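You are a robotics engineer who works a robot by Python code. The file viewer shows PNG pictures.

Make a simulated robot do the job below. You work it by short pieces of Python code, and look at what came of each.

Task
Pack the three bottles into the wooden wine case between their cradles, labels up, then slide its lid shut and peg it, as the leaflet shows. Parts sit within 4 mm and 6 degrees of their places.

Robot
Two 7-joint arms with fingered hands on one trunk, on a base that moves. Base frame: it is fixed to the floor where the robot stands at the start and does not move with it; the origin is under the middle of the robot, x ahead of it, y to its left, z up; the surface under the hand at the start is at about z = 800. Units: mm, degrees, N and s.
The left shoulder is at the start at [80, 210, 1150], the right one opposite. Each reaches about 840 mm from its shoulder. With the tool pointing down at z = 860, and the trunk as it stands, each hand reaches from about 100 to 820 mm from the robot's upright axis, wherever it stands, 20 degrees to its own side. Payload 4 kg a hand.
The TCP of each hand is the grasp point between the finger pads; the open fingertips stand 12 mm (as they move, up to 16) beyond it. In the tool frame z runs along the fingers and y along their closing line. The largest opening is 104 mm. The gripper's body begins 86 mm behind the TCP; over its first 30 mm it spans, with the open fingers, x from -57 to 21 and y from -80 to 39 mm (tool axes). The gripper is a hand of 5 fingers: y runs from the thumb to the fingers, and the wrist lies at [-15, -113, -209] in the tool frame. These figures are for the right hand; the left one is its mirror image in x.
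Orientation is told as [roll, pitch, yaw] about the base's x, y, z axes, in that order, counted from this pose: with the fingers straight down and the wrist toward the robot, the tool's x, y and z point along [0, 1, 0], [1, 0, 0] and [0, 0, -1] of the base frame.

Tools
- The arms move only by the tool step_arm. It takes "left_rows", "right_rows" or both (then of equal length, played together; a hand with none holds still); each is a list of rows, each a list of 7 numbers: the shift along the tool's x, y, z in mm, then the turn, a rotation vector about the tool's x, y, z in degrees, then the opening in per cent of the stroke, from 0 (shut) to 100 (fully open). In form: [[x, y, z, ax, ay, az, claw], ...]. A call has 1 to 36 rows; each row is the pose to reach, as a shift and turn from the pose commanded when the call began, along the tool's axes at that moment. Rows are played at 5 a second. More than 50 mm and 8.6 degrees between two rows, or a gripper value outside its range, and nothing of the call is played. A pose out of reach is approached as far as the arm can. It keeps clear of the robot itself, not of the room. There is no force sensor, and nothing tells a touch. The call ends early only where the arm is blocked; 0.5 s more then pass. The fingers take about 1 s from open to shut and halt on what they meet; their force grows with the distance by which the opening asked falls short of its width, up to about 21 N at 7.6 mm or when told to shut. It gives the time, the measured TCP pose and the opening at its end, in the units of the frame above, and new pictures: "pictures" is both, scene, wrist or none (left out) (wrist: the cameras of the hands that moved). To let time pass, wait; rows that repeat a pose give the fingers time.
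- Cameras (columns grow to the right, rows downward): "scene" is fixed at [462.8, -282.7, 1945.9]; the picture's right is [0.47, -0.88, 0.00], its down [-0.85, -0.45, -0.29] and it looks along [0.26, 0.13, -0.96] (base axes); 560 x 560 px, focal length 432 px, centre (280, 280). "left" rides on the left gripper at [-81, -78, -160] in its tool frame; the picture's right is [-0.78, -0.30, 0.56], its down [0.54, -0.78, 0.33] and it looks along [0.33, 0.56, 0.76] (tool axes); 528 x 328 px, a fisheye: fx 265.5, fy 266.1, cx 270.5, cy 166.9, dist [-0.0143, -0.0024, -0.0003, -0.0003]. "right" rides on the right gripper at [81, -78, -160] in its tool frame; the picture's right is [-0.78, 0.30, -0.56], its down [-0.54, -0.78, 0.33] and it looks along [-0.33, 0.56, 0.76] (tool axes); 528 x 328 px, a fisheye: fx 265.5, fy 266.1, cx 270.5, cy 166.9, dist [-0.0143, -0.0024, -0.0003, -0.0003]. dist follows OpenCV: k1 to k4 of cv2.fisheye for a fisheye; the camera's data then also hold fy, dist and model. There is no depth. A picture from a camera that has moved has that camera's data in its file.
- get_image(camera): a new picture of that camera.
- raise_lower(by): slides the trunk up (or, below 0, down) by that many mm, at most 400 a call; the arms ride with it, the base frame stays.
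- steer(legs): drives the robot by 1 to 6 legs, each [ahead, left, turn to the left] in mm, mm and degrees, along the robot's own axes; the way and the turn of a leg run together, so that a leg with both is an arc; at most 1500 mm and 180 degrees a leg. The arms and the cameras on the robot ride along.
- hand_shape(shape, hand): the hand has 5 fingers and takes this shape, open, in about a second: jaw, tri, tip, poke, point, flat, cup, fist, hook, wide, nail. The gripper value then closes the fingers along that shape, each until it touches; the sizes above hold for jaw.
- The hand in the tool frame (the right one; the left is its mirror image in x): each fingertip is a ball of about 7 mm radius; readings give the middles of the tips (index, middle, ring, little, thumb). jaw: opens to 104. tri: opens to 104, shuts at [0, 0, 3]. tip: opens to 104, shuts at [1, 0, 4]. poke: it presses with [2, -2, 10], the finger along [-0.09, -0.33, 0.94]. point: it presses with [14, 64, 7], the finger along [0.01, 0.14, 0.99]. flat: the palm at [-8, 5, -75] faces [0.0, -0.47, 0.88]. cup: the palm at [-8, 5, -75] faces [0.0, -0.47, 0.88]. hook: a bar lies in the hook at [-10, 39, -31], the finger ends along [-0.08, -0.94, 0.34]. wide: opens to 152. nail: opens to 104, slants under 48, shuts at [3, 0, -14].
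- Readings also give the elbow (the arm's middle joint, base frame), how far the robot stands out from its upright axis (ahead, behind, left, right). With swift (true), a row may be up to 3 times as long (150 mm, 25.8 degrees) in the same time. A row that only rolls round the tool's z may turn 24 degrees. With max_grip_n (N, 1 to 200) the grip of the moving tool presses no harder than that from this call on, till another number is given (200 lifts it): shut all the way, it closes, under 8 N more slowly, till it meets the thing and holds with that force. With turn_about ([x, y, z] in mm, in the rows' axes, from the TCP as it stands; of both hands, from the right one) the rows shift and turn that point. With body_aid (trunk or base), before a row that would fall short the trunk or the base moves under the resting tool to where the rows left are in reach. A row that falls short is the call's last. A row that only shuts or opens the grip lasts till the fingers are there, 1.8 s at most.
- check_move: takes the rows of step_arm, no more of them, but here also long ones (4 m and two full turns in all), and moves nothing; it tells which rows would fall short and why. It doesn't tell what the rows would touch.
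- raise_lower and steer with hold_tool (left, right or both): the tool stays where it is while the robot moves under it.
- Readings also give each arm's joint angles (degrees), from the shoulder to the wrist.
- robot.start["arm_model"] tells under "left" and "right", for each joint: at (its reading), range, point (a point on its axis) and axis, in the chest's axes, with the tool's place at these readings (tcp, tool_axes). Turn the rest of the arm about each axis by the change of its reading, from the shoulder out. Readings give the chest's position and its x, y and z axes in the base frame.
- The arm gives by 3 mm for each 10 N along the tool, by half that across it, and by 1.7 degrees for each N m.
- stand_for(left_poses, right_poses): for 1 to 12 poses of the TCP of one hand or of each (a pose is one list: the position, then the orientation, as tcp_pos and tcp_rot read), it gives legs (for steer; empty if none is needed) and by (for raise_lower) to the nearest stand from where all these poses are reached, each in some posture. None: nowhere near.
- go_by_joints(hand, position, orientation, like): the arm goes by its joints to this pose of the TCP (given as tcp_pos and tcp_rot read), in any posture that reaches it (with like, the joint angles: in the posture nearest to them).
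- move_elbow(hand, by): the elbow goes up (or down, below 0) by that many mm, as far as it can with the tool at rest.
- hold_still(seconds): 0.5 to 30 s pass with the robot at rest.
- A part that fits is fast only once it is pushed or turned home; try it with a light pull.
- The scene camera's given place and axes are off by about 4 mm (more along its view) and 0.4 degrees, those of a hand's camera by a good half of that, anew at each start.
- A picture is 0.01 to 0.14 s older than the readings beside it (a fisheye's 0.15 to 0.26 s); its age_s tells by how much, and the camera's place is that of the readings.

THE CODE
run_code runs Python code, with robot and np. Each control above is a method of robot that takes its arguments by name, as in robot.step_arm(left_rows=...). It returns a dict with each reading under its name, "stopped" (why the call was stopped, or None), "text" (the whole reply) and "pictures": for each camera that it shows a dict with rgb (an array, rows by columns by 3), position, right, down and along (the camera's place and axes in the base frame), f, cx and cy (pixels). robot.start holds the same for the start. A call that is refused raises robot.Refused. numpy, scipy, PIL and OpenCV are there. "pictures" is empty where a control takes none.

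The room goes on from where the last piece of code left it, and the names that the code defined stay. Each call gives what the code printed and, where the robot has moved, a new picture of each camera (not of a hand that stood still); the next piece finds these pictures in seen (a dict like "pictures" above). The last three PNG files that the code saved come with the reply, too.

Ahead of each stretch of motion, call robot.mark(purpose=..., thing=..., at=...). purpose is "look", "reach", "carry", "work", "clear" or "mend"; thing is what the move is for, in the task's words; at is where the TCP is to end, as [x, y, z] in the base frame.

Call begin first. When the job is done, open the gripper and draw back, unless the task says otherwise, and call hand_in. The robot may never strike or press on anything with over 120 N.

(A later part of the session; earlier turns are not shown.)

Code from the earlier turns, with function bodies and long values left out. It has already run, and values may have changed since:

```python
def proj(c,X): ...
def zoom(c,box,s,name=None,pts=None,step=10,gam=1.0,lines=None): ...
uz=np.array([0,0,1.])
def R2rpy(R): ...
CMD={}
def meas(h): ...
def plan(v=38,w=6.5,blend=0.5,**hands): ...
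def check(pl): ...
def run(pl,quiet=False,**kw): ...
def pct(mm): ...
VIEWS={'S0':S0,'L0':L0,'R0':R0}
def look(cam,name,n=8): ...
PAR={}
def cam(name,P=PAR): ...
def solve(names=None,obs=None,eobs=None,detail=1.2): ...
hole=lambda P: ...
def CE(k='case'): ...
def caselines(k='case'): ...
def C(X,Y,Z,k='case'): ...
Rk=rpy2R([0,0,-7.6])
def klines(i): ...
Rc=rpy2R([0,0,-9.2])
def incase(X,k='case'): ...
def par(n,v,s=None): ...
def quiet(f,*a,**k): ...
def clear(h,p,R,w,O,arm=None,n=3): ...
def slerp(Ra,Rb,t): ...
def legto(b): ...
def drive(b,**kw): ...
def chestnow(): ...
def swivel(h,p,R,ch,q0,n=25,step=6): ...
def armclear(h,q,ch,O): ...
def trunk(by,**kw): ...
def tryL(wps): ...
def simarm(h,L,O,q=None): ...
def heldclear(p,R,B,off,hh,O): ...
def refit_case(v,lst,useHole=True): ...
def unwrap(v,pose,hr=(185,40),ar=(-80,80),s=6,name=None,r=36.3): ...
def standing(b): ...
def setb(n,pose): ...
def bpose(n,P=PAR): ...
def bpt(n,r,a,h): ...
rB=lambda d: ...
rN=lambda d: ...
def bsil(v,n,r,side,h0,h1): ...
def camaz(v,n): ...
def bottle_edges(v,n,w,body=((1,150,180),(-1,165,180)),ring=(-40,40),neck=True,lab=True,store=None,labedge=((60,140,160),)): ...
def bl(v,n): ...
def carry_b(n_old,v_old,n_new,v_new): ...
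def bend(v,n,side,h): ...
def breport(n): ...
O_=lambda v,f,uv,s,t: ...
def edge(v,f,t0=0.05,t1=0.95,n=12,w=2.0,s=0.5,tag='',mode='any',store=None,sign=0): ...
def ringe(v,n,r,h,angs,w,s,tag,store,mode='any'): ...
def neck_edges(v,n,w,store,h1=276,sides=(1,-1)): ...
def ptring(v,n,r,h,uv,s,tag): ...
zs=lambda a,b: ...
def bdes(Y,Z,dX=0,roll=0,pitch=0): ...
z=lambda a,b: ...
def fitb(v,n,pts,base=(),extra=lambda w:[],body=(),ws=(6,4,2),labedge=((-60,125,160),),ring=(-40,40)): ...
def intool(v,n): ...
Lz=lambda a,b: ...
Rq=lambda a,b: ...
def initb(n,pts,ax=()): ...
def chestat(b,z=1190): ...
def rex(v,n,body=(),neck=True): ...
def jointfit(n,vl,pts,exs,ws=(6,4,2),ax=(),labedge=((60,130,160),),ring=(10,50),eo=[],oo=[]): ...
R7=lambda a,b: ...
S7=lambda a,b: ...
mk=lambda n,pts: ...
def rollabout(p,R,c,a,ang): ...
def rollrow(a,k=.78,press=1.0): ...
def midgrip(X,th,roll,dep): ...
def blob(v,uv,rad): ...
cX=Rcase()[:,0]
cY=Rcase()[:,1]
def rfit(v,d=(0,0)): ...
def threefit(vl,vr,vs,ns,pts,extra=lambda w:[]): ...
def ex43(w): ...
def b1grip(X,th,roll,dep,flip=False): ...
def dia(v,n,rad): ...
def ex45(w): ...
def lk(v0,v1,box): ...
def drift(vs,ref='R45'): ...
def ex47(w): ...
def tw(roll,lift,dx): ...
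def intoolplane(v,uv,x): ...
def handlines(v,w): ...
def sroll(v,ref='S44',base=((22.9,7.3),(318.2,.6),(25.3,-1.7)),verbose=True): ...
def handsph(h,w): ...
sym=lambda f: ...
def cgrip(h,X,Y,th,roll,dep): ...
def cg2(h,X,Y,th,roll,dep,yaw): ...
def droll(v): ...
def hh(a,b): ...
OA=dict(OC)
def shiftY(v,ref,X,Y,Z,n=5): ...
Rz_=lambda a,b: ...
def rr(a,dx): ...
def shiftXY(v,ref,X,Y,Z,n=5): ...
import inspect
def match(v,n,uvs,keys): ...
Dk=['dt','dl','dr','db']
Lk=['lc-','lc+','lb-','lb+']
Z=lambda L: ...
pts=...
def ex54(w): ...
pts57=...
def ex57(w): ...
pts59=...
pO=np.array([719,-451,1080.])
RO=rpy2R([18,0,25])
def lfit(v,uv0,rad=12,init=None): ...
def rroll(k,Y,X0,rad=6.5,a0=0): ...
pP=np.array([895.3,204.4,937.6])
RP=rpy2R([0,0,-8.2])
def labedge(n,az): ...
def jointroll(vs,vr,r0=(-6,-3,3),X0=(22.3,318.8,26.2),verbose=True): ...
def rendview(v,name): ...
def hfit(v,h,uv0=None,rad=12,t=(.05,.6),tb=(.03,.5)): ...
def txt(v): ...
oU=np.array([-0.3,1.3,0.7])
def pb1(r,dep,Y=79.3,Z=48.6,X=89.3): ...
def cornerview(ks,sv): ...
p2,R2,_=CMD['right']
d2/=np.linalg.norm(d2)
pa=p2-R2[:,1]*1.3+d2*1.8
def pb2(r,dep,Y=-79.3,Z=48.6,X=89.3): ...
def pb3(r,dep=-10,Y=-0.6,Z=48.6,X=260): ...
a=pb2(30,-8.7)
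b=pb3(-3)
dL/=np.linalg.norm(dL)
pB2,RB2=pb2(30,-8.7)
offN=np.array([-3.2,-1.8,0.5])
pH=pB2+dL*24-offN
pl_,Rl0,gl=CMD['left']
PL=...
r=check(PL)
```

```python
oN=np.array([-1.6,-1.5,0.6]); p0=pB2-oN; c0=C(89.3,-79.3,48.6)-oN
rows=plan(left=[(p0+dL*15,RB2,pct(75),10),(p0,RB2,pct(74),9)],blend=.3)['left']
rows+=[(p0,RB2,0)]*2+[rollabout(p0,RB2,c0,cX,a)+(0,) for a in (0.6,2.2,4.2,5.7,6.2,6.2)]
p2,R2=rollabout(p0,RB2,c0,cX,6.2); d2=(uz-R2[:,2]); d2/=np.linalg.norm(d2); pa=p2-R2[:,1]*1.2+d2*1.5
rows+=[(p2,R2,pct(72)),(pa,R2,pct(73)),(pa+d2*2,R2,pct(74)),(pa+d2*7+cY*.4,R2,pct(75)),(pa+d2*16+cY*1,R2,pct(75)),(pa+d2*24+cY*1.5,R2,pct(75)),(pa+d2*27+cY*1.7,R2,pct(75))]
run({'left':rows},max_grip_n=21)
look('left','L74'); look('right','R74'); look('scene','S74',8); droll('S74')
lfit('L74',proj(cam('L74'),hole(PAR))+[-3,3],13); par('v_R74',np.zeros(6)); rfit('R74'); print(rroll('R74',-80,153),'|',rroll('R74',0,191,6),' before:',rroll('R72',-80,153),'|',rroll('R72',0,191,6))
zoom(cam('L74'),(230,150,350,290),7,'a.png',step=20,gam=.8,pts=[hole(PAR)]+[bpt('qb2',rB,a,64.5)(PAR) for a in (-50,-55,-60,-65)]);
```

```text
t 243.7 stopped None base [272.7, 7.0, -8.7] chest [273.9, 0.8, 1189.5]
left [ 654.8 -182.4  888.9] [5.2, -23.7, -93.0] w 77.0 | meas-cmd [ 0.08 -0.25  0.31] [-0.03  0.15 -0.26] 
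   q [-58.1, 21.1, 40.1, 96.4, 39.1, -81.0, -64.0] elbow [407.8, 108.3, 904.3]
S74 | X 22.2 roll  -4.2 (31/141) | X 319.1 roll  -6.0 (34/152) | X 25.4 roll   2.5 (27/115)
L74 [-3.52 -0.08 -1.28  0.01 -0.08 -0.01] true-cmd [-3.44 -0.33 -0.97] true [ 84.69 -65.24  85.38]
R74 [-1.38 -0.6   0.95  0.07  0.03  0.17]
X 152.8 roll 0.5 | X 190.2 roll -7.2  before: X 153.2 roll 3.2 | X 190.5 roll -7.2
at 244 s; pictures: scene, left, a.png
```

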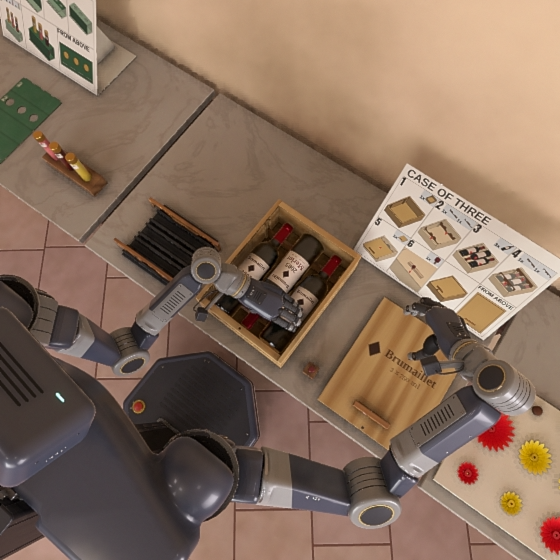

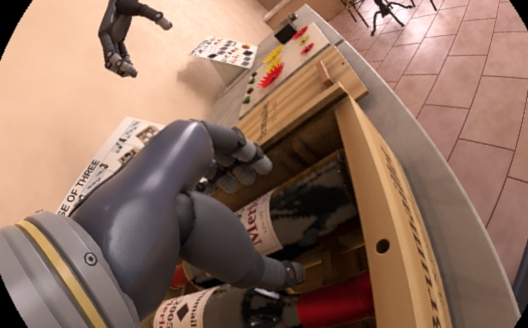

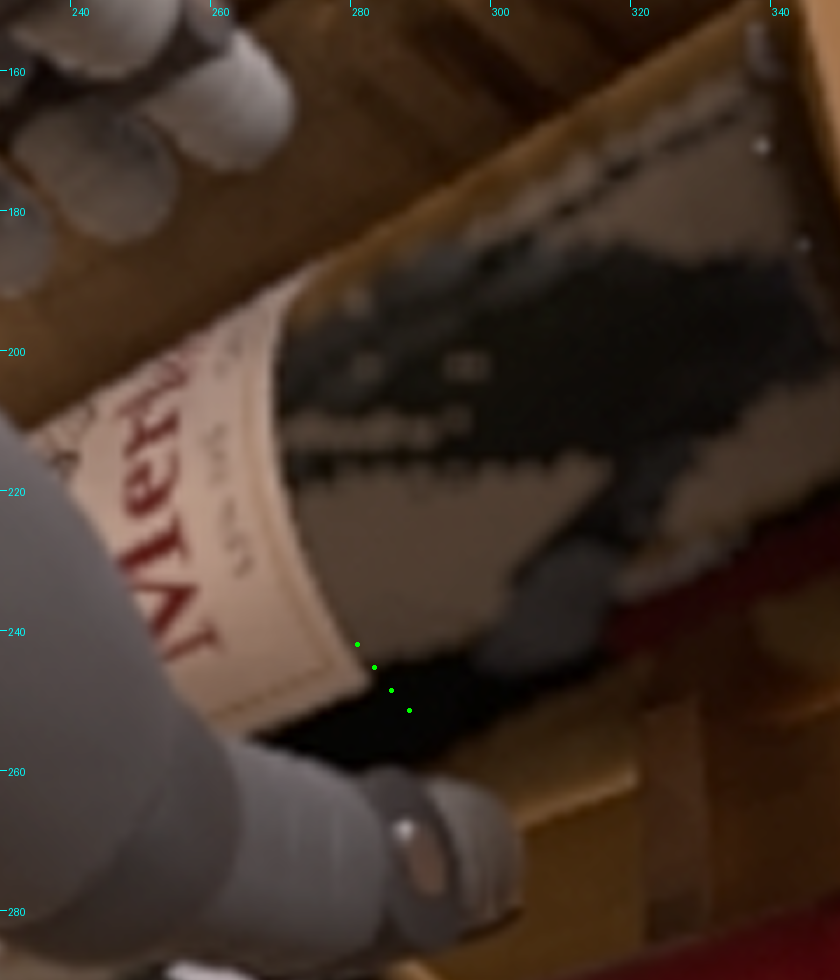

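```python
p,R,g=CMD['left']; pr,Rr0,_=CMD['right']
pT,RT=pb3(-2.5); oR=np.array([0.3,2.6,0.6]); pH3=pT+uz*26-oR
PL=plan(left=[(p+d2*45+cY*5,R,pct(75),28),(np.array([730,-60,1005.]),slerp(R,RP,.2),pct(60)),(np.array([850,130,985.]),slerp(R,RP,.7),pct(40)),(pP,RP,pct(28))],
        right=[(pr+[3,8,-2],Rr0,None,3),(np.array([760,-350,1060.]),slerp(Rr0,RT,.35),pct(78)),(pH3+[-15,-30,65],RT,pct(78)),(pH3,RT,pct(78),25)],blend=.7)
print([hh((a[0],a[1],a[2]*1.04),(b[0],b[1],b[2]*1.04)) for a,b in zip(PL['left'],PL['right'])])
simarm('right',PL['right'],OA); print(min(clear('left',p,R,g*1.04,OA,n=1)[0] for p,R,g in PL['left'])); r=check(PL)
if 'every row' in r['text']:
    robot.mark(purpose='mend',thing='third bottle (label up)',at=list(map(float,pH3)))
    run(PL)
    look('right','R75'); look('scene','S75',8); droll('S75'); par('v_R75',np.zeros(6))
    zoom(cam('R75'),(0,0,300,328),3.5,'a.png',step=20,gam=.8)
```

```text
[241, 238, 235, 241, 246, 243, 238, 234, 232, 231, 229, 233, 238, 244, 249, 256, 257, 256, 255, 256]
0 [ 63.  81. -52.  63.  98. -97. -27.] e0 elb [ 396. -501. 1128.] (286, 'table') (221.4, 'wallR', 0)
3 [ 66.  85. -63.  64. 108. -90. -27.] e0 elb [ 380. -510. 1156.] (305, 'wallR') (214.7, 'wallR', 0)
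6 [ 63.  83. -65.  72. 107. -84. -32.] e0 elb [ 398. -504. 1146.] (297, 'wallR') (169.0, 'wallR', 0)
9 [ 56.  79. -66.  79. 102. -78. -41.] e0 elb [ 429. -489. 1123.] (275, 'table') (119.8, 'wallR', 0)
12 [ 48.  73. -70.  82.  95. -70. -53.] e0 elb [ 462. -465. 1096.] (232, 'wallR') (65.7, 'wallR', 20)
15 [ 39.  68. -74.  80.  88. -63. -63.] e0 elb [ 491. -434. 1072.] (170, 'wallR') (42.3, 'b3', 0)
18 [ 35.  63. -76.  75.  85. -58. -66.] e0 elb [ 499. -413. 1050.] (123, 'wallR') (11.3, 'b3', 0)
19 [ 34.  63. -76.  75.  84. -58. -66.] e0 elb [ 499. -412. 1048.] (121, 'wallR') (10.9, 'b3', 0)
(8.6, 'b3', 20)
20 rows: every row is in reach
left fingertips at the last pose, as now bent (base frame): [[939.0, 191.0, 934.0], [943.0, 208.0, 934.0], [945.0, 225.0, 938.0], [947.0, 238.0, 951.0], [852.0, 210.0, 934.0]]
right fingertips at the last pose, as now bent (base frame): [[836.0, -104.0, 886.0], [852.0, -106.0, 891.0], [866.0, -109.0, 900.0], [876.0, -110.0, 919.0], [827.0, -194.0, 885.0]]
t 248.6 stopped None base [272.7, 7.0, -8.7] chest [274.2, 3.2, 1189.3]
left [896.4 204.7 937.2] [0.1, 0.1, -8.4] w 28.8 | meas-cmd [ 1.1  0.3 -0.4] [ 0.11  0.08 -0.2 ] 
   q [-13.1, 47.3, 40.3, 87.6, -13.2, -90.7, -30.4] elbow [570.2, 112.8, 977.1]
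right [ 834.  -149.6  890.5] [-19.8, -2.6, 80.7] w 78.3 | meas-cmd [0.74 0.58 1.18] [0.13 0.18 0.07] 
   q [31.4, 54.4, -62.5, 75.8, 73.5, -67.2, -67.5] elbow [490.9, -383.1, 1008.6]
S75 | X 22.4 roll  -4.2 (35/158) | X 319.2 roll  -6.1 (33/154) | X 29.8 roll   4.2 (36/46)
at 249 s; pictures: scene, right, left, a.png
```

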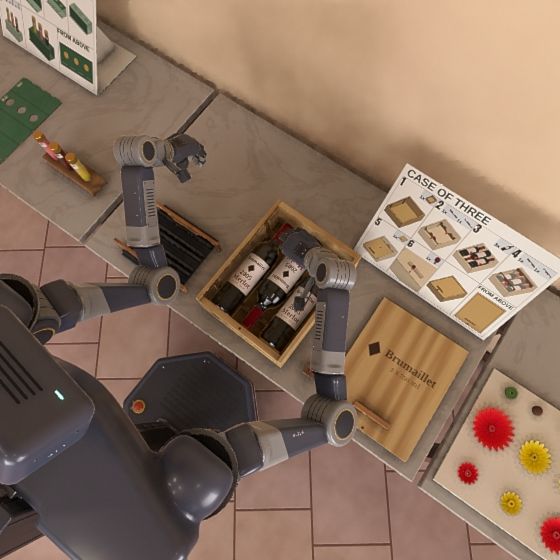

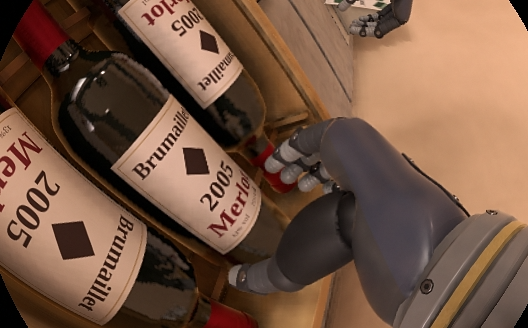

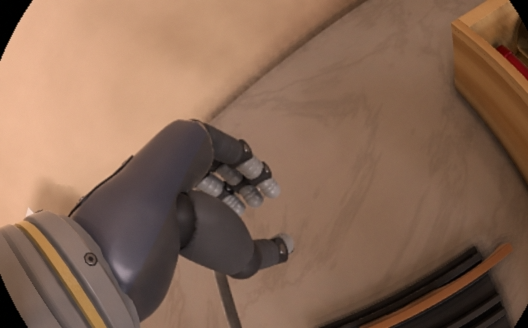

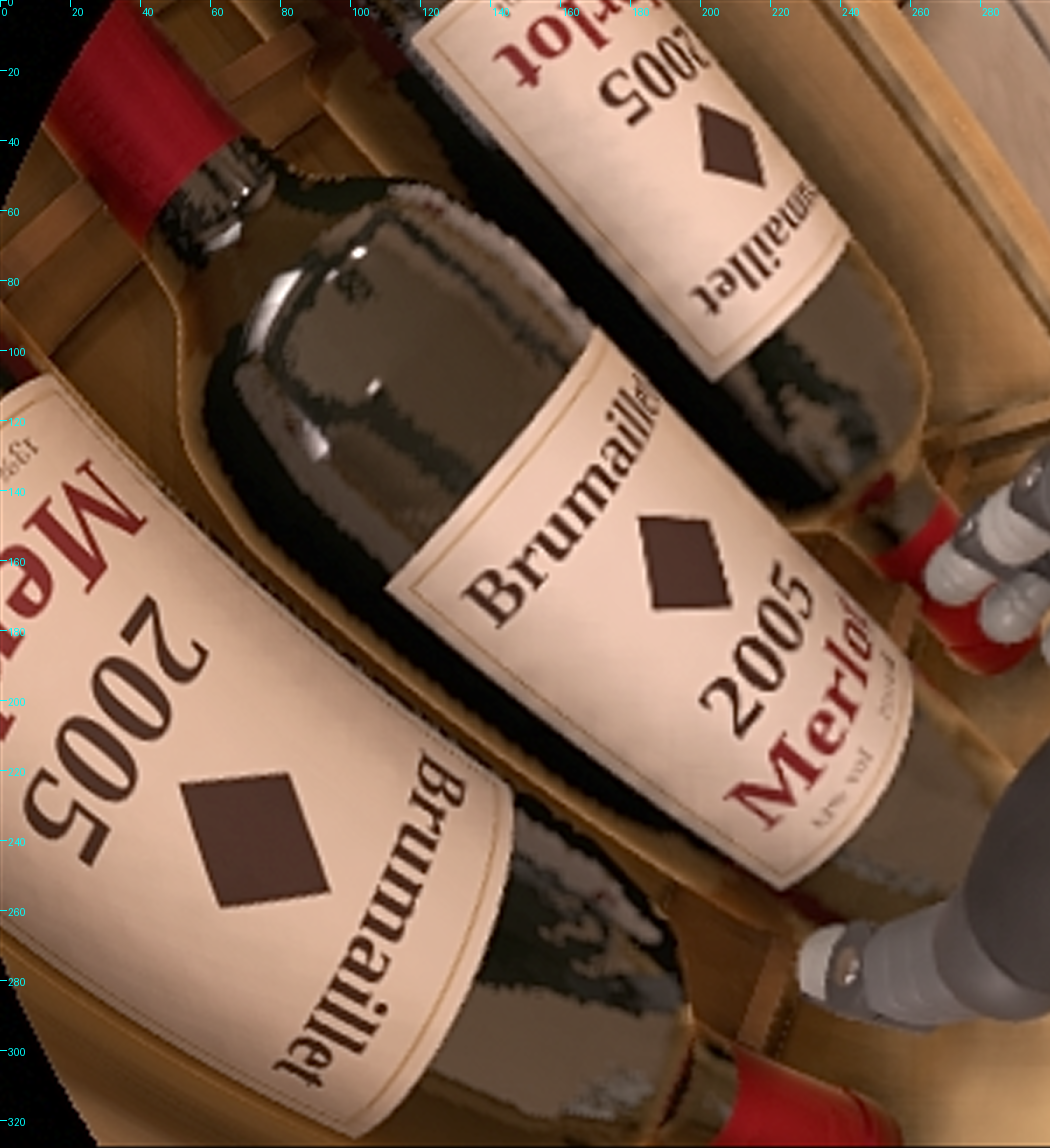

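```python
v='R75'
pts75={'qb1':match(v,'qb1',Z([(697,101),(751,128),(767,189),(703,171)]),Dk)+match(v,'qb1',Z([(714,383),(411,39)]),Lk),
 'q44':match(v,'q44',Z([(638,515),(709,519),(733,608),(652,609)]),Dk)+match(v,'q44',Z([(386,589),(780,891)]),Lk),
 'qb2':match(v,'qb2',Z([(179,783),(289,771),(331,891),(219,909)]),Dk)}
def ex75(w):
    e=[]; EE=CE()
    edge(v,EE['topL'],.45,.75,mode='sat',tag='topL',w=w,store=e)
    edge(v,EE['topB'],.6,.85,mode='sat',tag='topB',w=w,store=e)
    for s in (1,-1):
        edge(v,bsil(v,'q44',rN,s,240,275),mode='red',tag='n3%d'%s,w=w+1,store=e)
        q=proj(cam(v),np.array(bsil(v,'qb2',rB,s,85,158)(PAR)))
        if q[0][1]<200: edge(v,bsil(v,'qb2',rB,s,70,158),mode='lum',tag='b2%d'%s,w=w+2,store=e) 
    return e
threefit(v,None,None,('qb1','q44','qb2'),pts75,ex75)
o75=meas('right')[0]+PAR['v_R75'][:3]-CMD['right'][0]; print(o75)
```

```text
R75 q44lb- [ 0.54 -1.24]
[-0.29  0.77  0.28 -0.11  0.17  0.26] [np.float64(1.0), np.float64(0.7), np.float64(0.4)]
qb1 base [22.08 80.09 49.07] h120 [142.08  79.99  49.  ] top [317.08  79.85  48.89] label roll -4.9
q44 base [319.15  -0.38  48.48] h120 [199.15  -0.21  48.28] top [24.15  0.04 47.99] label roll -5.1
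qb2 base [ 26.59 -79.94  49.66] h120 [146.59 -80.17  49.59] top [321.59 -80.51  49.5 ] label roll 2.7
[0.46 1.36 1.46]
at 249 s; pictures: none, as the robot has not moved
```

```python
oR=np.array([0.3,2.0,1.0]); p0=pT-oR; c0=C(260,-.6,48.6)-oR
rows=plan(right=[(p0+[0,0,15],RT,pct(78),12),(p0,RT,pct(77),10)],blend=.3)['right']
rows+=[(p0,RT,0)]*2+[rollabout(p0,RT,c0,cX,a)+(0,) for a in (-.6,-2.2,-4,-4.8,-4.8)]
p2,R2=rollabout(p0,RT,c0,cX,-4.8)
rows+=[(p2,R2,pct(78)),(p2+[0,0,2],R2,pct(78))]+[(p2+[0,-z*.03,z],R2,pct(78)) for z in (8,20,34,44,48)]
run({'right':rows},max_grip_n=16)
look('right','R76'); look('scene','S76',8); droll('S76'); par('v_R76',np.zeros(6))
zoom(cam('R76'),(0,0,300,328),3.5,'a.png',step=20,gam=.8);
```

```text
t 254.0 stopped None base [272.7, 7.0, -8.7] chest [275.0, 3.8, 1188.8]
right [ 834.2 -148.5  910.5] [-20.0, 2.2, 80.9] w 78.3 | meas-cmd [ 0.76  1.44 -0.42] [ 0.1  -0.02  0.26] 
   q [29.3, 59.1, -62.9, 77.1, 71.4, -70.8, -62.3] elbow [510.3, -386.2, 1025.9]
S76 | X 22.8 roll  -6.6 (35/154) | X 319.2 roll  -5.9 (33/151) | X 26.4 roll   7.9 (59/77)
at 254 s; pictures: scene, right, a.png
```

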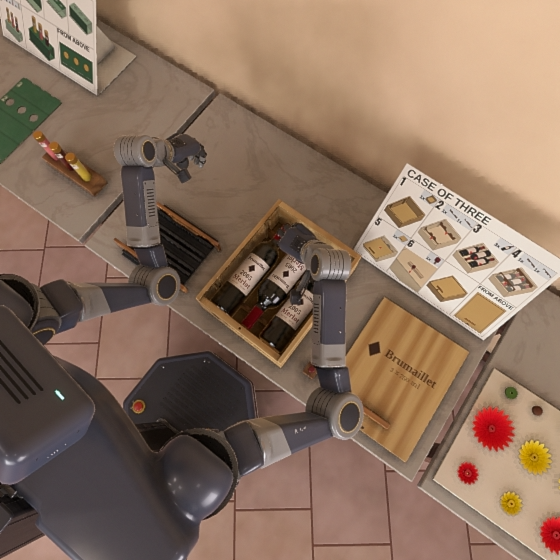

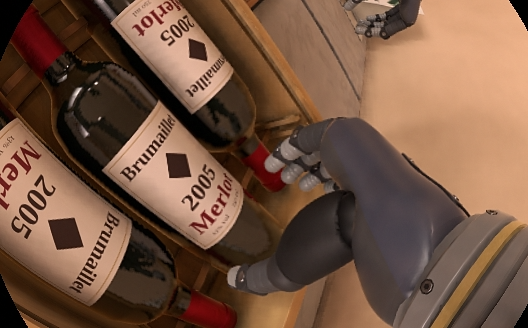

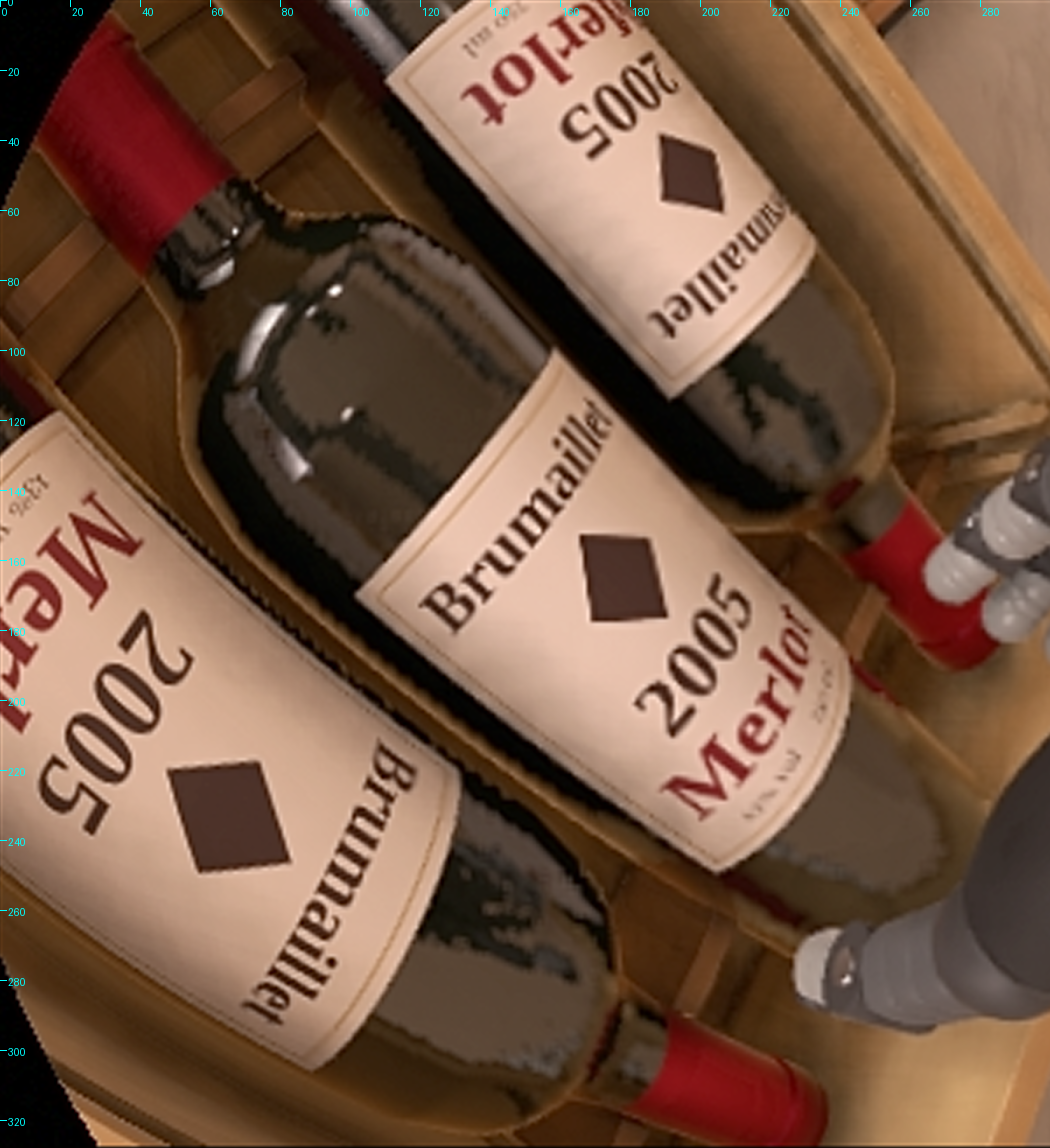

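```python
v='R76'
pts76={'qb1':match(v,'qb1',Z([(658,132),(716,149),(725,215),(661,201)]),Dk)+match(v,'qb1',Z([(668,400),(386,79)]),Lk),
 'q44':match(v,'q44',Z([(579,533),(650,537),(668,619),(592,623)]),Dk)+match(v,'q44',Z([(354,596),(717,874)]),Lk),
 'qb2':match(v,'qb2',Z([(166,769),(259,760),(292,862),(199,874)]),Dk)+match(v,'qb2',Z([(314,1071)]),Lk)}
def threefit2(v,pts,extra,Ys=(79.3,-0.4,-79.5)):
    ns=('qb1','q44','qb2')
    for n,Y in zip(ns,Ys):
        p,R=bdes(round(Y/80)*80,48.8); setb(n,(p+cY*(Y-incase(p)[1]),R)); par(n,np.zeros(6),[.5,.7,4,.25,.2,20])
    o=sum([mk(n,pts[n]) for n in ns],[]); NM=list(ns)+['v_'+v]
    for w in (3,2): SD=quiet(solve,NM,o,extra(w),detail=False)
    print(v,PAR['v_'+v],[SD[n][5].round(1) for n in ns])
    for n in ns: breport(n)
threefit2(v,pts76,ex57)
for v,pp_,ex in (('R75',pts75,ex75),('R59',pts59,ex57),('R57',pts57,ex57),('R54',pts,ex54)): threefit2(v,pp_,ex)
```

```text
no edge R76 topL
no edge R76 topL
R76 [ 0.25  1.06 -1.24 -0.05 -0.13  0.14] [np.float64(0.9), np.float64(0.8), np.float64(0.4)]
qb1 base [22.45 80.22 49.23] h120 [142.44  80.41  49.02] top [317.44  80.69  48.7 ] label roll -5.0
q44 base [320.05  -1.27  49.17] h120 [200.05  -0.68  49.02] top [25.06  0.18 48.8 ] label roll -3.7
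qb2 base [ 27.3  -80.52  48.82] h120 [147.3  -80.87  48.82] top [322.3  -81.37  48.81] label roll 4.0
R75 [-0.31  0.5   0.26 -0.08  0.14  0.24] [np.float64(1.0), np.float64(0.8), np.float64(0.4)]
qb1 base [22.17 79.69 48.71] h120 [142.17  79.48  48.61] top [317.17  79.17  48.47] label roll -4.0
q44 base [319.23  -1.19  48.44] h120 [199.23  -0.69  48.15] top [24.23  0.03 47.71] label roll -4.6
qb2 base [ 26.69 -79.66  48.89] h120 [146.69 -80.19  48.8 ] top [321.69 -80.95  48.66] label roll 2.4
R59 [-0.74  1.36 -0.14 -0.06  0.08  0.24] [np.float64(0.9), np.float64(0.8), np.float64(0.4)]
qb1 base [21.61 79.65 48.75] h120 [141.61  79.42  48.24] top [316.6   79.08  47.52] label roll -2.9
q44 base [319.05  -1.05  48.47] h120 [199.05  -1.12  48.14] top [24.05 -1.22 47.67] label roll -2.3
qb2 base [ 26.29 -79.2   48.88] h120 [146.29 -80.48  48.72] top [321.28 -82.34  48.49] label roll 9.0
R57 [-1.4   1.73 -2.31 -0.02  0.09  0.22] [np.float64(0.9), np.float64(0.8), np.float64(0.4)]
qb1 base [21.61 79.75 48.89] h120 [141.61  79.39  48.3 ] top [316.6   78.88  47.45] label roll -2.2
q44 base [318.84  -0.8   48.63] h120 [198.84  -0.91  48.26] top [23.84 -1.07 47.73] label roll 4.1
qb2 base [ 26.16 -79.48  48.89] h120 [146.15 -80.76  48.78] top [321.14 -82.64  48.63] label roll 8.6
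R54 [-0.62  0.77 -0.08 -0.1   0.15  0.09] [np.float64(1.2), np.float64(0.8), np.float64(0.4)]
qb1 base [22.8  79.73 48.81] h120 [142.8   79.63  48.77] top [317.8   79.5   48.71] label roll -1.2
q44 base [319.26  -0.32  48.27] h120 [199.26  -0.47  48.05] top [24.26 -0.7  47.72] label roll 8.5
qb2 base [ 26.89 -79.91  48.75] h120 [146.89 -80.72  48.7 ] top [321.88 -81.92  48.62] label roll 8.3
at 254 s; pictures: none, as the robot has not moved
```

```python
pT,RT=pb3(-4.5,-10,Y=-.8); oR=np.array([0.6,2.2,0.3]); p0=pT-oR; c0=C(260,-.8,48.6)-oR
print(clear('right',pT,RT,78,OA,n=4),clear('right',*pb3(4,-10,Y=-.8),70,OA,n=4))
robot.mark(purpose='mend',thing='third bottle (label up)',at=list(map(float,p0)))
rows=plan(right=[(p0+[0,0,22],RT,pct(78),20),(p0,RT,pct(77),10)],blend=.3,w=4)['right']
rows+=[(p0,RT,0)]*2+[rollabout(p0,RT,c0,cX,a)+(0,) for a in (-.6,-2.4,-4.6,-6.6,-7.8,-8)]
run({'right':rows},max_grip_n=18)
look('scene','S77',3); droll('S77')
```

```text
[(2.1, 'b3', 0), (4.8, 'crB', 20), (6.2, 'b2', 21), (12.1, 'b1', 1)] [(-1.7, 'b3', 0), (1.2, 'crB', 5), (9.4, 'b1', 1), (13.8, 'b2', 21)]
t 257.7 stopped None base [272.7, 7.0, -8.7] chest [275.0, 3.9, 1188.9]
right [ 832.8 -146.1  863.1] [-19.8, 3.0, 81.1] w 60.5 | meas-cmd [-0.35  2.53 -0.51] [0.53 0.12 0.45] 
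   q [29.4, 54.9, -65.8, 74.4, 69.1, -66.2, -65.7] elbow [498.4, -379.7, 1011.3]
S77 | X 22.5 roll  -7.7 (35/159) | X 319.0 roll   2.6 (29/132) | X 26.0 roll   8.4 (39/61)
at 258 s; pictures: scene, right
```

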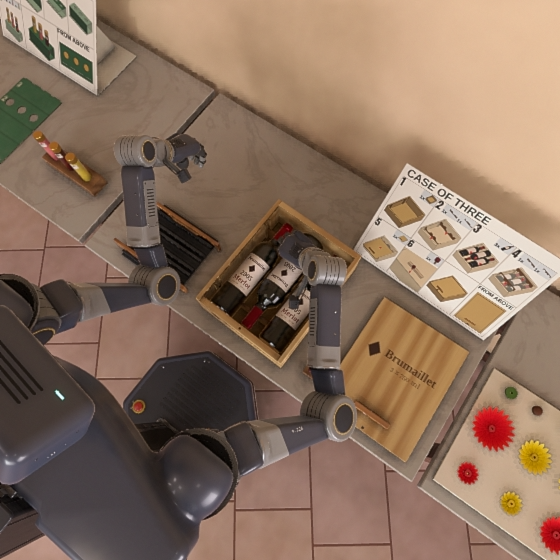

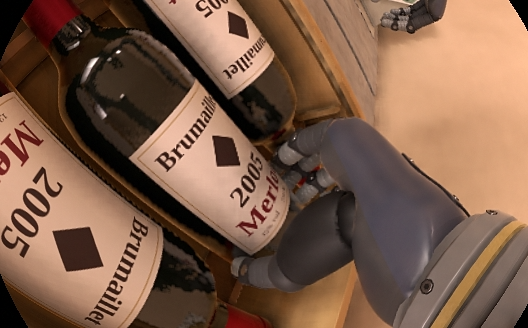

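```python
p2,R2,_=CMD['right']
pA,RA=pb1(31,-8.5,Y=79.3); dA=(uz-RA[:,2]); dA/=np.linalg.norm(dA); oU=np.array([-0.7,1.6,0.8]); pHA=pA+dA*24-oU
rows=[(p2,R2,pct(78)),(p2+[0,0,2],R2,pct(78))]+[(p2+[0,-z*.03,z],R2,pct(78)) for z in (8,20,36)]
keep=CMD['right']; CMD['right']=rows[-1]
tail=plan(right=[(p2+[-15,-2,75],slerp(R2,RA,.15),pct(78)),(pHA+dA*65+cX*20,slerp(R2,RA,.85),pct(75)),(pHA+dA*30,RA,pct(75),25),(pHA,RA,pct(75),20)],blend=.45)['right']
CMD['right']=keep
PL={'right':rows+tail}
print([clear('right',p+oU,R,g*1.04,OA,n=1)[0][0] for p,R,g in PL['right']]); simarm('right',PL['right'],OA); r=check(PL)
if 'every row' in r['text']:
    robot.mark(purpose='mend',thing='first bottle (label up)',at=list(map(float,pHA)))
    run(PL)
    look('right','R78'); look('scene','S78',8); droll('S78'); o78=hfit('R78','right'); print(incase(pA+dA*24))
    zoom(cam('R78'),(215,190,295,270),8,'a.png',gam=.7,pts=[bpt('qb1',rB,a,64.5)(PAR) for a in (60,55,50,65,70)]); breport('qb1')
```

```text
[1.5, 1.7, 2.7, 6.9, 15.9, 20.8, 43.7, 45.2, 37.4, 32.0, 30.8, 23.4, 15.3, 6.4, 4.2]
0 [ 29.  55. -66.  74.  69. -66. -66.] e0 elb [ 500. -376. 1011.] (94, 'wallR') (-0.1, 'b3', 0)
3 [ 29.  57. -65.  75.  70. -68. -64.] e0 elb [ 504. -380. 1020.] (108, 'wallR') (5.2, 'b3', 0)
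6 [ 32.  59. -62.  80.  76. -72. -60.] e0 elb [ 499. -393. 1027.] (135, 'wallR') (42.7, 'b2', 20)
9 [ 44.  42. -64. 100.  80. -71. -53.] e0 elb [ 423. -382.  962.] (99, 'wallR') (31.3, 'b3', 20)
12 [ 58.  23. -72. 104.  79. -70. -62.] e0 elb [ 347. -322.  910.] (44, 'wallR') (13.5, 'b3', 20)
14 [ 58.  20. -73. 101.  78. -69. -66.] e0 elb [ 340. -311.  905.] (28, 'wallR') (2.6, 'b3', 21)
15 rows: every row is in reach
right fingertips at the last pose, as now bent (base frame): [[681.0, -18.0, 899.0], [696.0, -23.0, 900.0], [710.0, -34.0, 903.0], [721.0, -43.0, 915.0], [667.0, -84.0, 861.0]]
t 261.9 stopped None base [272.7, 7.0, -8.7] chest [274.1, 3.7, 1189.5]
right [675.1 -53.  883. ] [-4.5, -30.8, 74.0] w 74.9 | meas-cmd [-0.79  0.91 -0.27] [-0.03 -0.07  0.3 ] 
   q [56.2, 17.5, -69.7, 101.3, 76.0, -71.1, -66.4] elbow [336.1, -299.9, 903.4]
S78 | X 16.3 roll  -6.4 (37/42) | X 318.7 roll   2.1 (31/140) | X 26.3 roll   4.0 (32/142)
R78 [-0.55  0.95  0.83 -0.04  0.15  0.08] true-cmd [-1.34  1.86  0.56] true [86.45 67.24 81.59]
[87.12 67.08 81.83]
qb1 base [22.8  79.73 48.81] h120 [142.8   79.63  48.77] top [317.8   79.5   48.71] label roll -1.2
at 262 s; pictures: scene, right, a.png
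```

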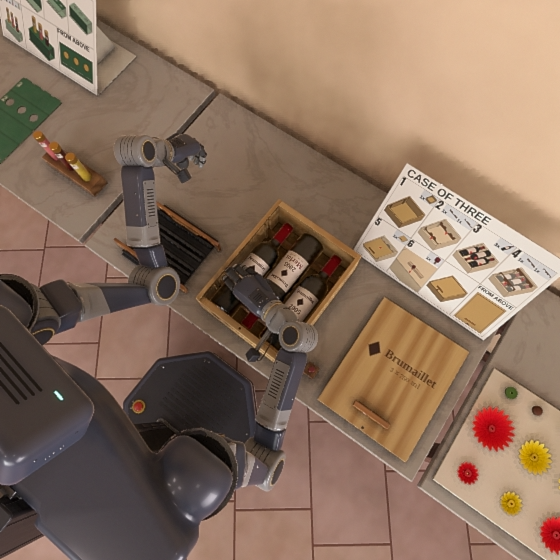

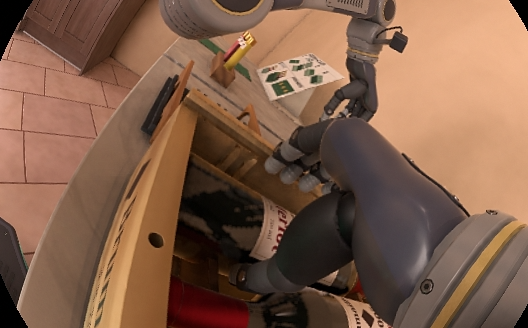

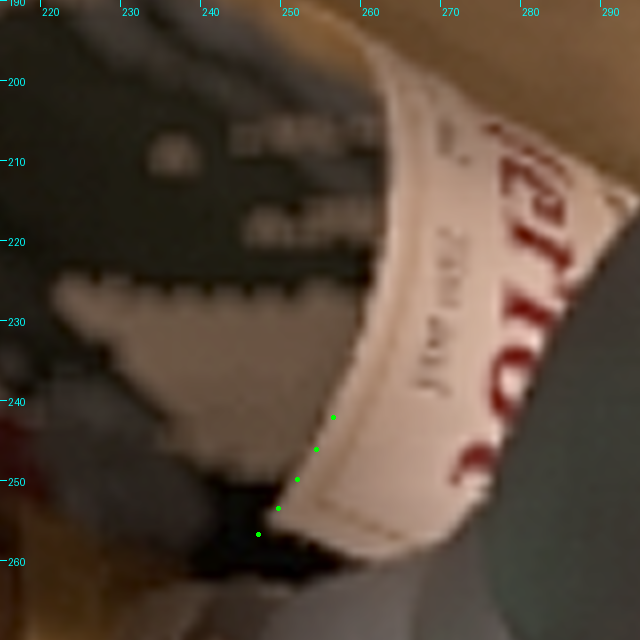

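```python
oU=np.array([-1.1,1.5,0.5]); pA,RA=pb1(31.3,-8.3,Y=79.4,X=89); p0=pA-oU; c0=C(89.3,79.5,48.6)-oU
rows=plan(right=[(p0+dA*15-cY*.5,RA,pct(75),10),(p0-cY*.3,RA,pct(74),9)],blend=.3)['right']
rows+=[(p0,RA,0)]*2+[rollabout(p0,RA,c0,cX,a)+(0,) for a in (-.6,-2.2,-4.2,-6.2,-8,-8.8,-9)]
run({'right':rows},max_grip_n=21)
look('right','R79',2); look('scene','S79',2); hfit('R79','right',rad=14); droll('S79')
cornerview(('R78','R79'),'S79')
```

```text
t 265.4 stopped None base [272.7, 6.9, -8.7] chest [274.1, 1.8, 1190.0]
right [679.1 -46.3 862.6] [-5.5, -23.2, 74.4] w 64.3 | meas-cmd [ 0.11 -0.12  1.53] [ 1.   -0.24  0.26] 
   q [51.5, 21.1, -72.0, 101.0, 68.6, -68.3, -60.6] elbow [350.2, -314.3, 907.6]
R79 [-0.68  0.28 -0.5   0.02  0.03  0.03] true-cmd [-0.57  0.16  1.03] true [89.28 73.82 59.87]
S79 | X 18.7 roll  -2.0 (39/44) | X 318.8 roll   2.0 (33/146) | X 26.3 roll   3.9 (33/143)
at 265 s; pictures: scene, right, a.png
```

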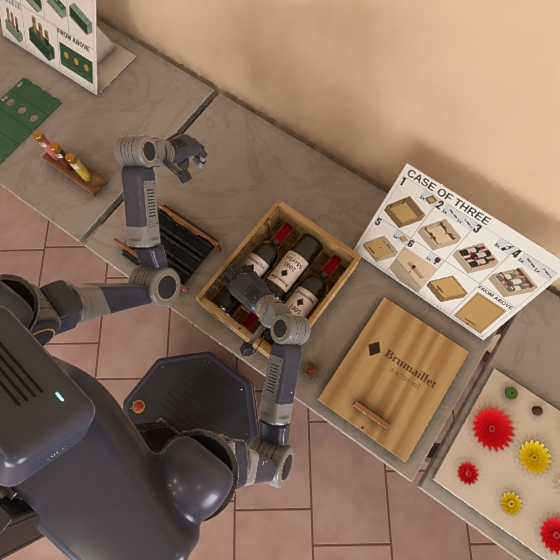

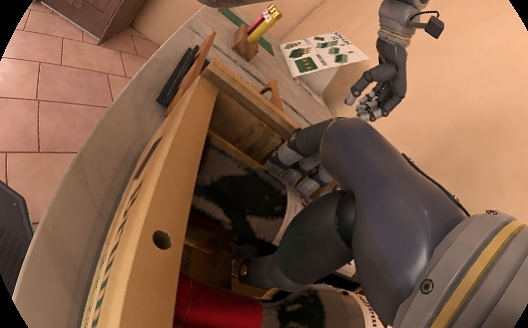

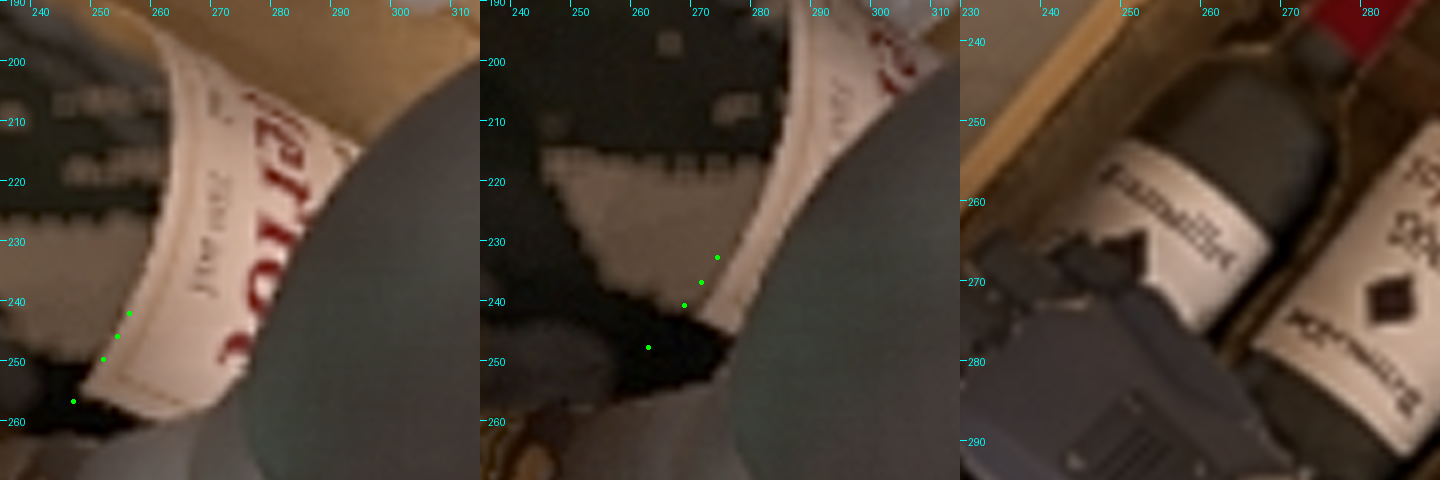

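```python
p2,R2,_=CMD['right']; d2=(uz-R2[:,2]); d2/=np.linalg.norm(d2)
robot.mark(purpose='clear',thing='first bottle',at=list(map(float,pO)))
pa=p2-R2[:,1]*1.3+d2*2.2
rows=[(pa,R2,pct(73)),(pa+d2*2,R2,pct(74))]
keep=CMD['right']; CMD['right']=rows[-1]
tail=plan(right=[(pa+d2*12-cY*.7,R2,pct(75),7),(pa+d2*28-cY*1.5,R2,pct(75),12),(pa+d2*80-cY*8,R2,pct(75),25),(np.array([700,-290,1050.]),slerp(R2,RO,.5),pct(75)),(pO,RO,pct(75))],blend=.35)['right']
CMD['right']=keep
run({'right':rows+tail})
look('right','R80'); look('scene','S80',16); droll('S80'); par('v_R80',np.zeros(6)); rfit('R80')
jointroll('S80','R80',r0=(-1,2,3),verbose=False)
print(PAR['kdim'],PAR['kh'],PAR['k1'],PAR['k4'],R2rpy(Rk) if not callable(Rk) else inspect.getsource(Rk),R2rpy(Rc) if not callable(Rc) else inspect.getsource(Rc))
for k in VIEWS:
    if k[0] in 'LR' and k[1:].isdigit() and int(k[1:])<=13: print(k,VIEWS[k]['tool'][0],R2rpy(VIEWS[k]['tool'][1]),incase(VIEWS[k]['tool'][0]),PAR.get('v_'+k))
```

```text
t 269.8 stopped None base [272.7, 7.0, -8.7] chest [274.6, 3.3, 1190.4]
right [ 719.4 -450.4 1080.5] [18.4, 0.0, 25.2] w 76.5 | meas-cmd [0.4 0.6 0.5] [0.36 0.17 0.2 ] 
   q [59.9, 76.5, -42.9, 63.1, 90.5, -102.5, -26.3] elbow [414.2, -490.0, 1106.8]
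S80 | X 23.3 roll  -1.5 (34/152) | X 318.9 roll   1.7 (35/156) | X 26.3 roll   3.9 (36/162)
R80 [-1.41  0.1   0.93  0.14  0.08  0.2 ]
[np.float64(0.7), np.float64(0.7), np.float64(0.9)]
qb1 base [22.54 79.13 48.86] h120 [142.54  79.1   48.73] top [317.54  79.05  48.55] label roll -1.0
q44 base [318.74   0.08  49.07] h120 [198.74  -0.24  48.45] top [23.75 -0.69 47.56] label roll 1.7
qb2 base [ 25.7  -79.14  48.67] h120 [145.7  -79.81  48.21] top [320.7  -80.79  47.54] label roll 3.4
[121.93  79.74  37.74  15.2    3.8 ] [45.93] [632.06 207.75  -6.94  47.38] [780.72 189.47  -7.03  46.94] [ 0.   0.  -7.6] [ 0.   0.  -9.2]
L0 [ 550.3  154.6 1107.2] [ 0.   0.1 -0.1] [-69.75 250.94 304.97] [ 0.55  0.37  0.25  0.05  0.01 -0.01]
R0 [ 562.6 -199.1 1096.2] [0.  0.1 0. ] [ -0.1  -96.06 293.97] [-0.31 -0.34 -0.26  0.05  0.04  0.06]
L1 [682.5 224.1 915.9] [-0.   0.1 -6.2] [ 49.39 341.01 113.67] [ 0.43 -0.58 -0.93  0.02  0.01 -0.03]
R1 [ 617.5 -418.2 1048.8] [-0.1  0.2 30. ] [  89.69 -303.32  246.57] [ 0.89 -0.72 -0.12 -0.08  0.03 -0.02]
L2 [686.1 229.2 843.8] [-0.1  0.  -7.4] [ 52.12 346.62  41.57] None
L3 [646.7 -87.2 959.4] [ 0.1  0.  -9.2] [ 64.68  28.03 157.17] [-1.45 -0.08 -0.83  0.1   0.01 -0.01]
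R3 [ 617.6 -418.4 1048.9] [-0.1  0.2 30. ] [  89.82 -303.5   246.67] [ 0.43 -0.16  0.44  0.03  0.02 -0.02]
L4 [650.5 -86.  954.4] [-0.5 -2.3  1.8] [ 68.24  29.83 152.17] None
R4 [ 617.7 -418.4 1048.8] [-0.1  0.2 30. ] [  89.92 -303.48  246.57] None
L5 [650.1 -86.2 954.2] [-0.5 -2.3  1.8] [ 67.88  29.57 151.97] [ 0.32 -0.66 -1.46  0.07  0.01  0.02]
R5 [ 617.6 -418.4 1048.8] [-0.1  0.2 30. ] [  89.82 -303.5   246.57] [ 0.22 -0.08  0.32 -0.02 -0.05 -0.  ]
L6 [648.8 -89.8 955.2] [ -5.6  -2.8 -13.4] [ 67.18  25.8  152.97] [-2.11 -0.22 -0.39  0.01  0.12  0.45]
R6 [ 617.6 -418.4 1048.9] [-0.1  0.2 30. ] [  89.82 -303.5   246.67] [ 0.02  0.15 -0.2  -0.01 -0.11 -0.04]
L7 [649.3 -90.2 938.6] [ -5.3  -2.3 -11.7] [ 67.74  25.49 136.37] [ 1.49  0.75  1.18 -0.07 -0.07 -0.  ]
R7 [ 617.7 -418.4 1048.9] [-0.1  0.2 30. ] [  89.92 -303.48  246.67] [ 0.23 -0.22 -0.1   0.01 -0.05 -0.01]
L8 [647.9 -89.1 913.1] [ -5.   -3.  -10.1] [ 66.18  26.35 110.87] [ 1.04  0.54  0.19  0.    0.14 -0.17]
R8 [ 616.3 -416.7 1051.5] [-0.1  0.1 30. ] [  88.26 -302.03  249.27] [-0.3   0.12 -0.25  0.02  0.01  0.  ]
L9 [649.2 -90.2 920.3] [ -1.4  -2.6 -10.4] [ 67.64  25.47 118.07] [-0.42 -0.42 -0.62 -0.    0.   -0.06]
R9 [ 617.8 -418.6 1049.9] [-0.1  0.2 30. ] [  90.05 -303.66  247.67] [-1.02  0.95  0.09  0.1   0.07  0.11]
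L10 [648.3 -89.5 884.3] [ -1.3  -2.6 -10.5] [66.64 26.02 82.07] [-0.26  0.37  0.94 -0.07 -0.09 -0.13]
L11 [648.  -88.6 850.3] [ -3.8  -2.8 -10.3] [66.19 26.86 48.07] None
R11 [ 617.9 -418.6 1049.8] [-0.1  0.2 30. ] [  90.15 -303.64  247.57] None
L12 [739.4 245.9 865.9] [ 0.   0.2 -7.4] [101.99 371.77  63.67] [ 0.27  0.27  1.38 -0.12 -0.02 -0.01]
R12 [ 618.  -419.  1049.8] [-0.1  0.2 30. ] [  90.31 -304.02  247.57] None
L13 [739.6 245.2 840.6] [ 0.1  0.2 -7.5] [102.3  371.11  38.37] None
at 270 s; pictures: scene, right
```

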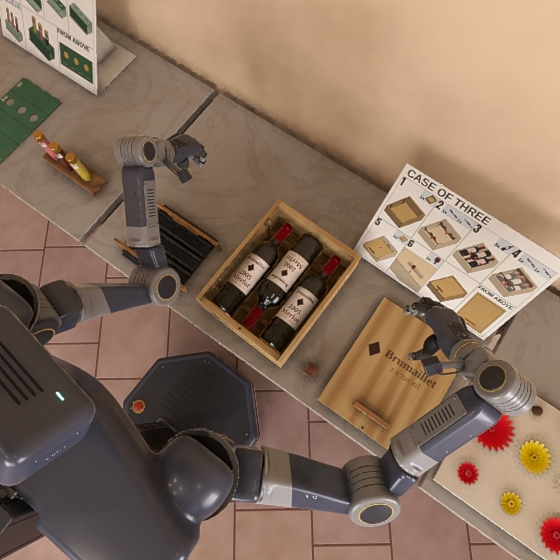

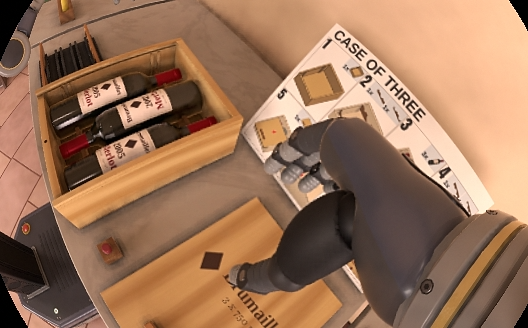

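```python
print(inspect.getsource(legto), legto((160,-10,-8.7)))
robot.mark(purpose='reach',thing='upper cradle (front)',at=[781.,189.,880.])
r=drive((160,-10,-8.7)); print(r['text'][:300])
look('left','L81'); look('scene','S81'); look('right','R81'); par('v_L81',np.zeros(6)); par('v_R81',np.zeros(6))
zoom(cam('L81'),(0,0,528,328),2.4,'a.png',step=20,gam=.8,lines=klines(4)+klines(1)+caselines())
zoom(cam('R81'),(0,0,528,328),2.4,'b.png',step=20,gam=.8,lines=klines(4)+klines(1)+caselines());
```

```text
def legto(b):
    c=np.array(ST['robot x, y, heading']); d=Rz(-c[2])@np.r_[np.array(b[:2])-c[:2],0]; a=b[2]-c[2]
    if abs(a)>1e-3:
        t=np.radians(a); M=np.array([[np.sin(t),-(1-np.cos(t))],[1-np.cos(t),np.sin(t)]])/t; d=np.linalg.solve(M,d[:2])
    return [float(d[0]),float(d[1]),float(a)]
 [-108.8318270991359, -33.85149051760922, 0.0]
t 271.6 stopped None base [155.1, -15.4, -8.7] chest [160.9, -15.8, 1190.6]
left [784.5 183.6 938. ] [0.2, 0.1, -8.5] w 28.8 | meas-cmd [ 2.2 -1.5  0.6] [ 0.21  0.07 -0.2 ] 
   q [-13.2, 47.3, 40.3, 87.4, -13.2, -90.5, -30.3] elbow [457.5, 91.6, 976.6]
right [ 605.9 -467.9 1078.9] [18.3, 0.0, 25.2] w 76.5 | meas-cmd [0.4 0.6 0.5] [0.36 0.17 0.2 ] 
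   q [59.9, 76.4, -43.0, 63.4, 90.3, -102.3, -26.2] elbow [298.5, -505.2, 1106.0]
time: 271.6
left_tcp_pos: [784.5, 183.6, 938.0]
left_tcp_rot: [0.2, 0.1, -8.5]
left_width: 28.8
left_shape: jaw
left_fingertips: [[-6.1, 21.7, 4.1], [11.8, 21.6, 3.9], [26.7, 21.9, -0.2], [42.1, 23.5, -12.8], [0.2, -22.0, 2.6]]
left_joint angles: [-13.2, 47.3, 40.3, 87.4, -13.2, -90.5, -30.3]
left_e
at 272 s; pictures: scene, right, left, a.png, b.png
```

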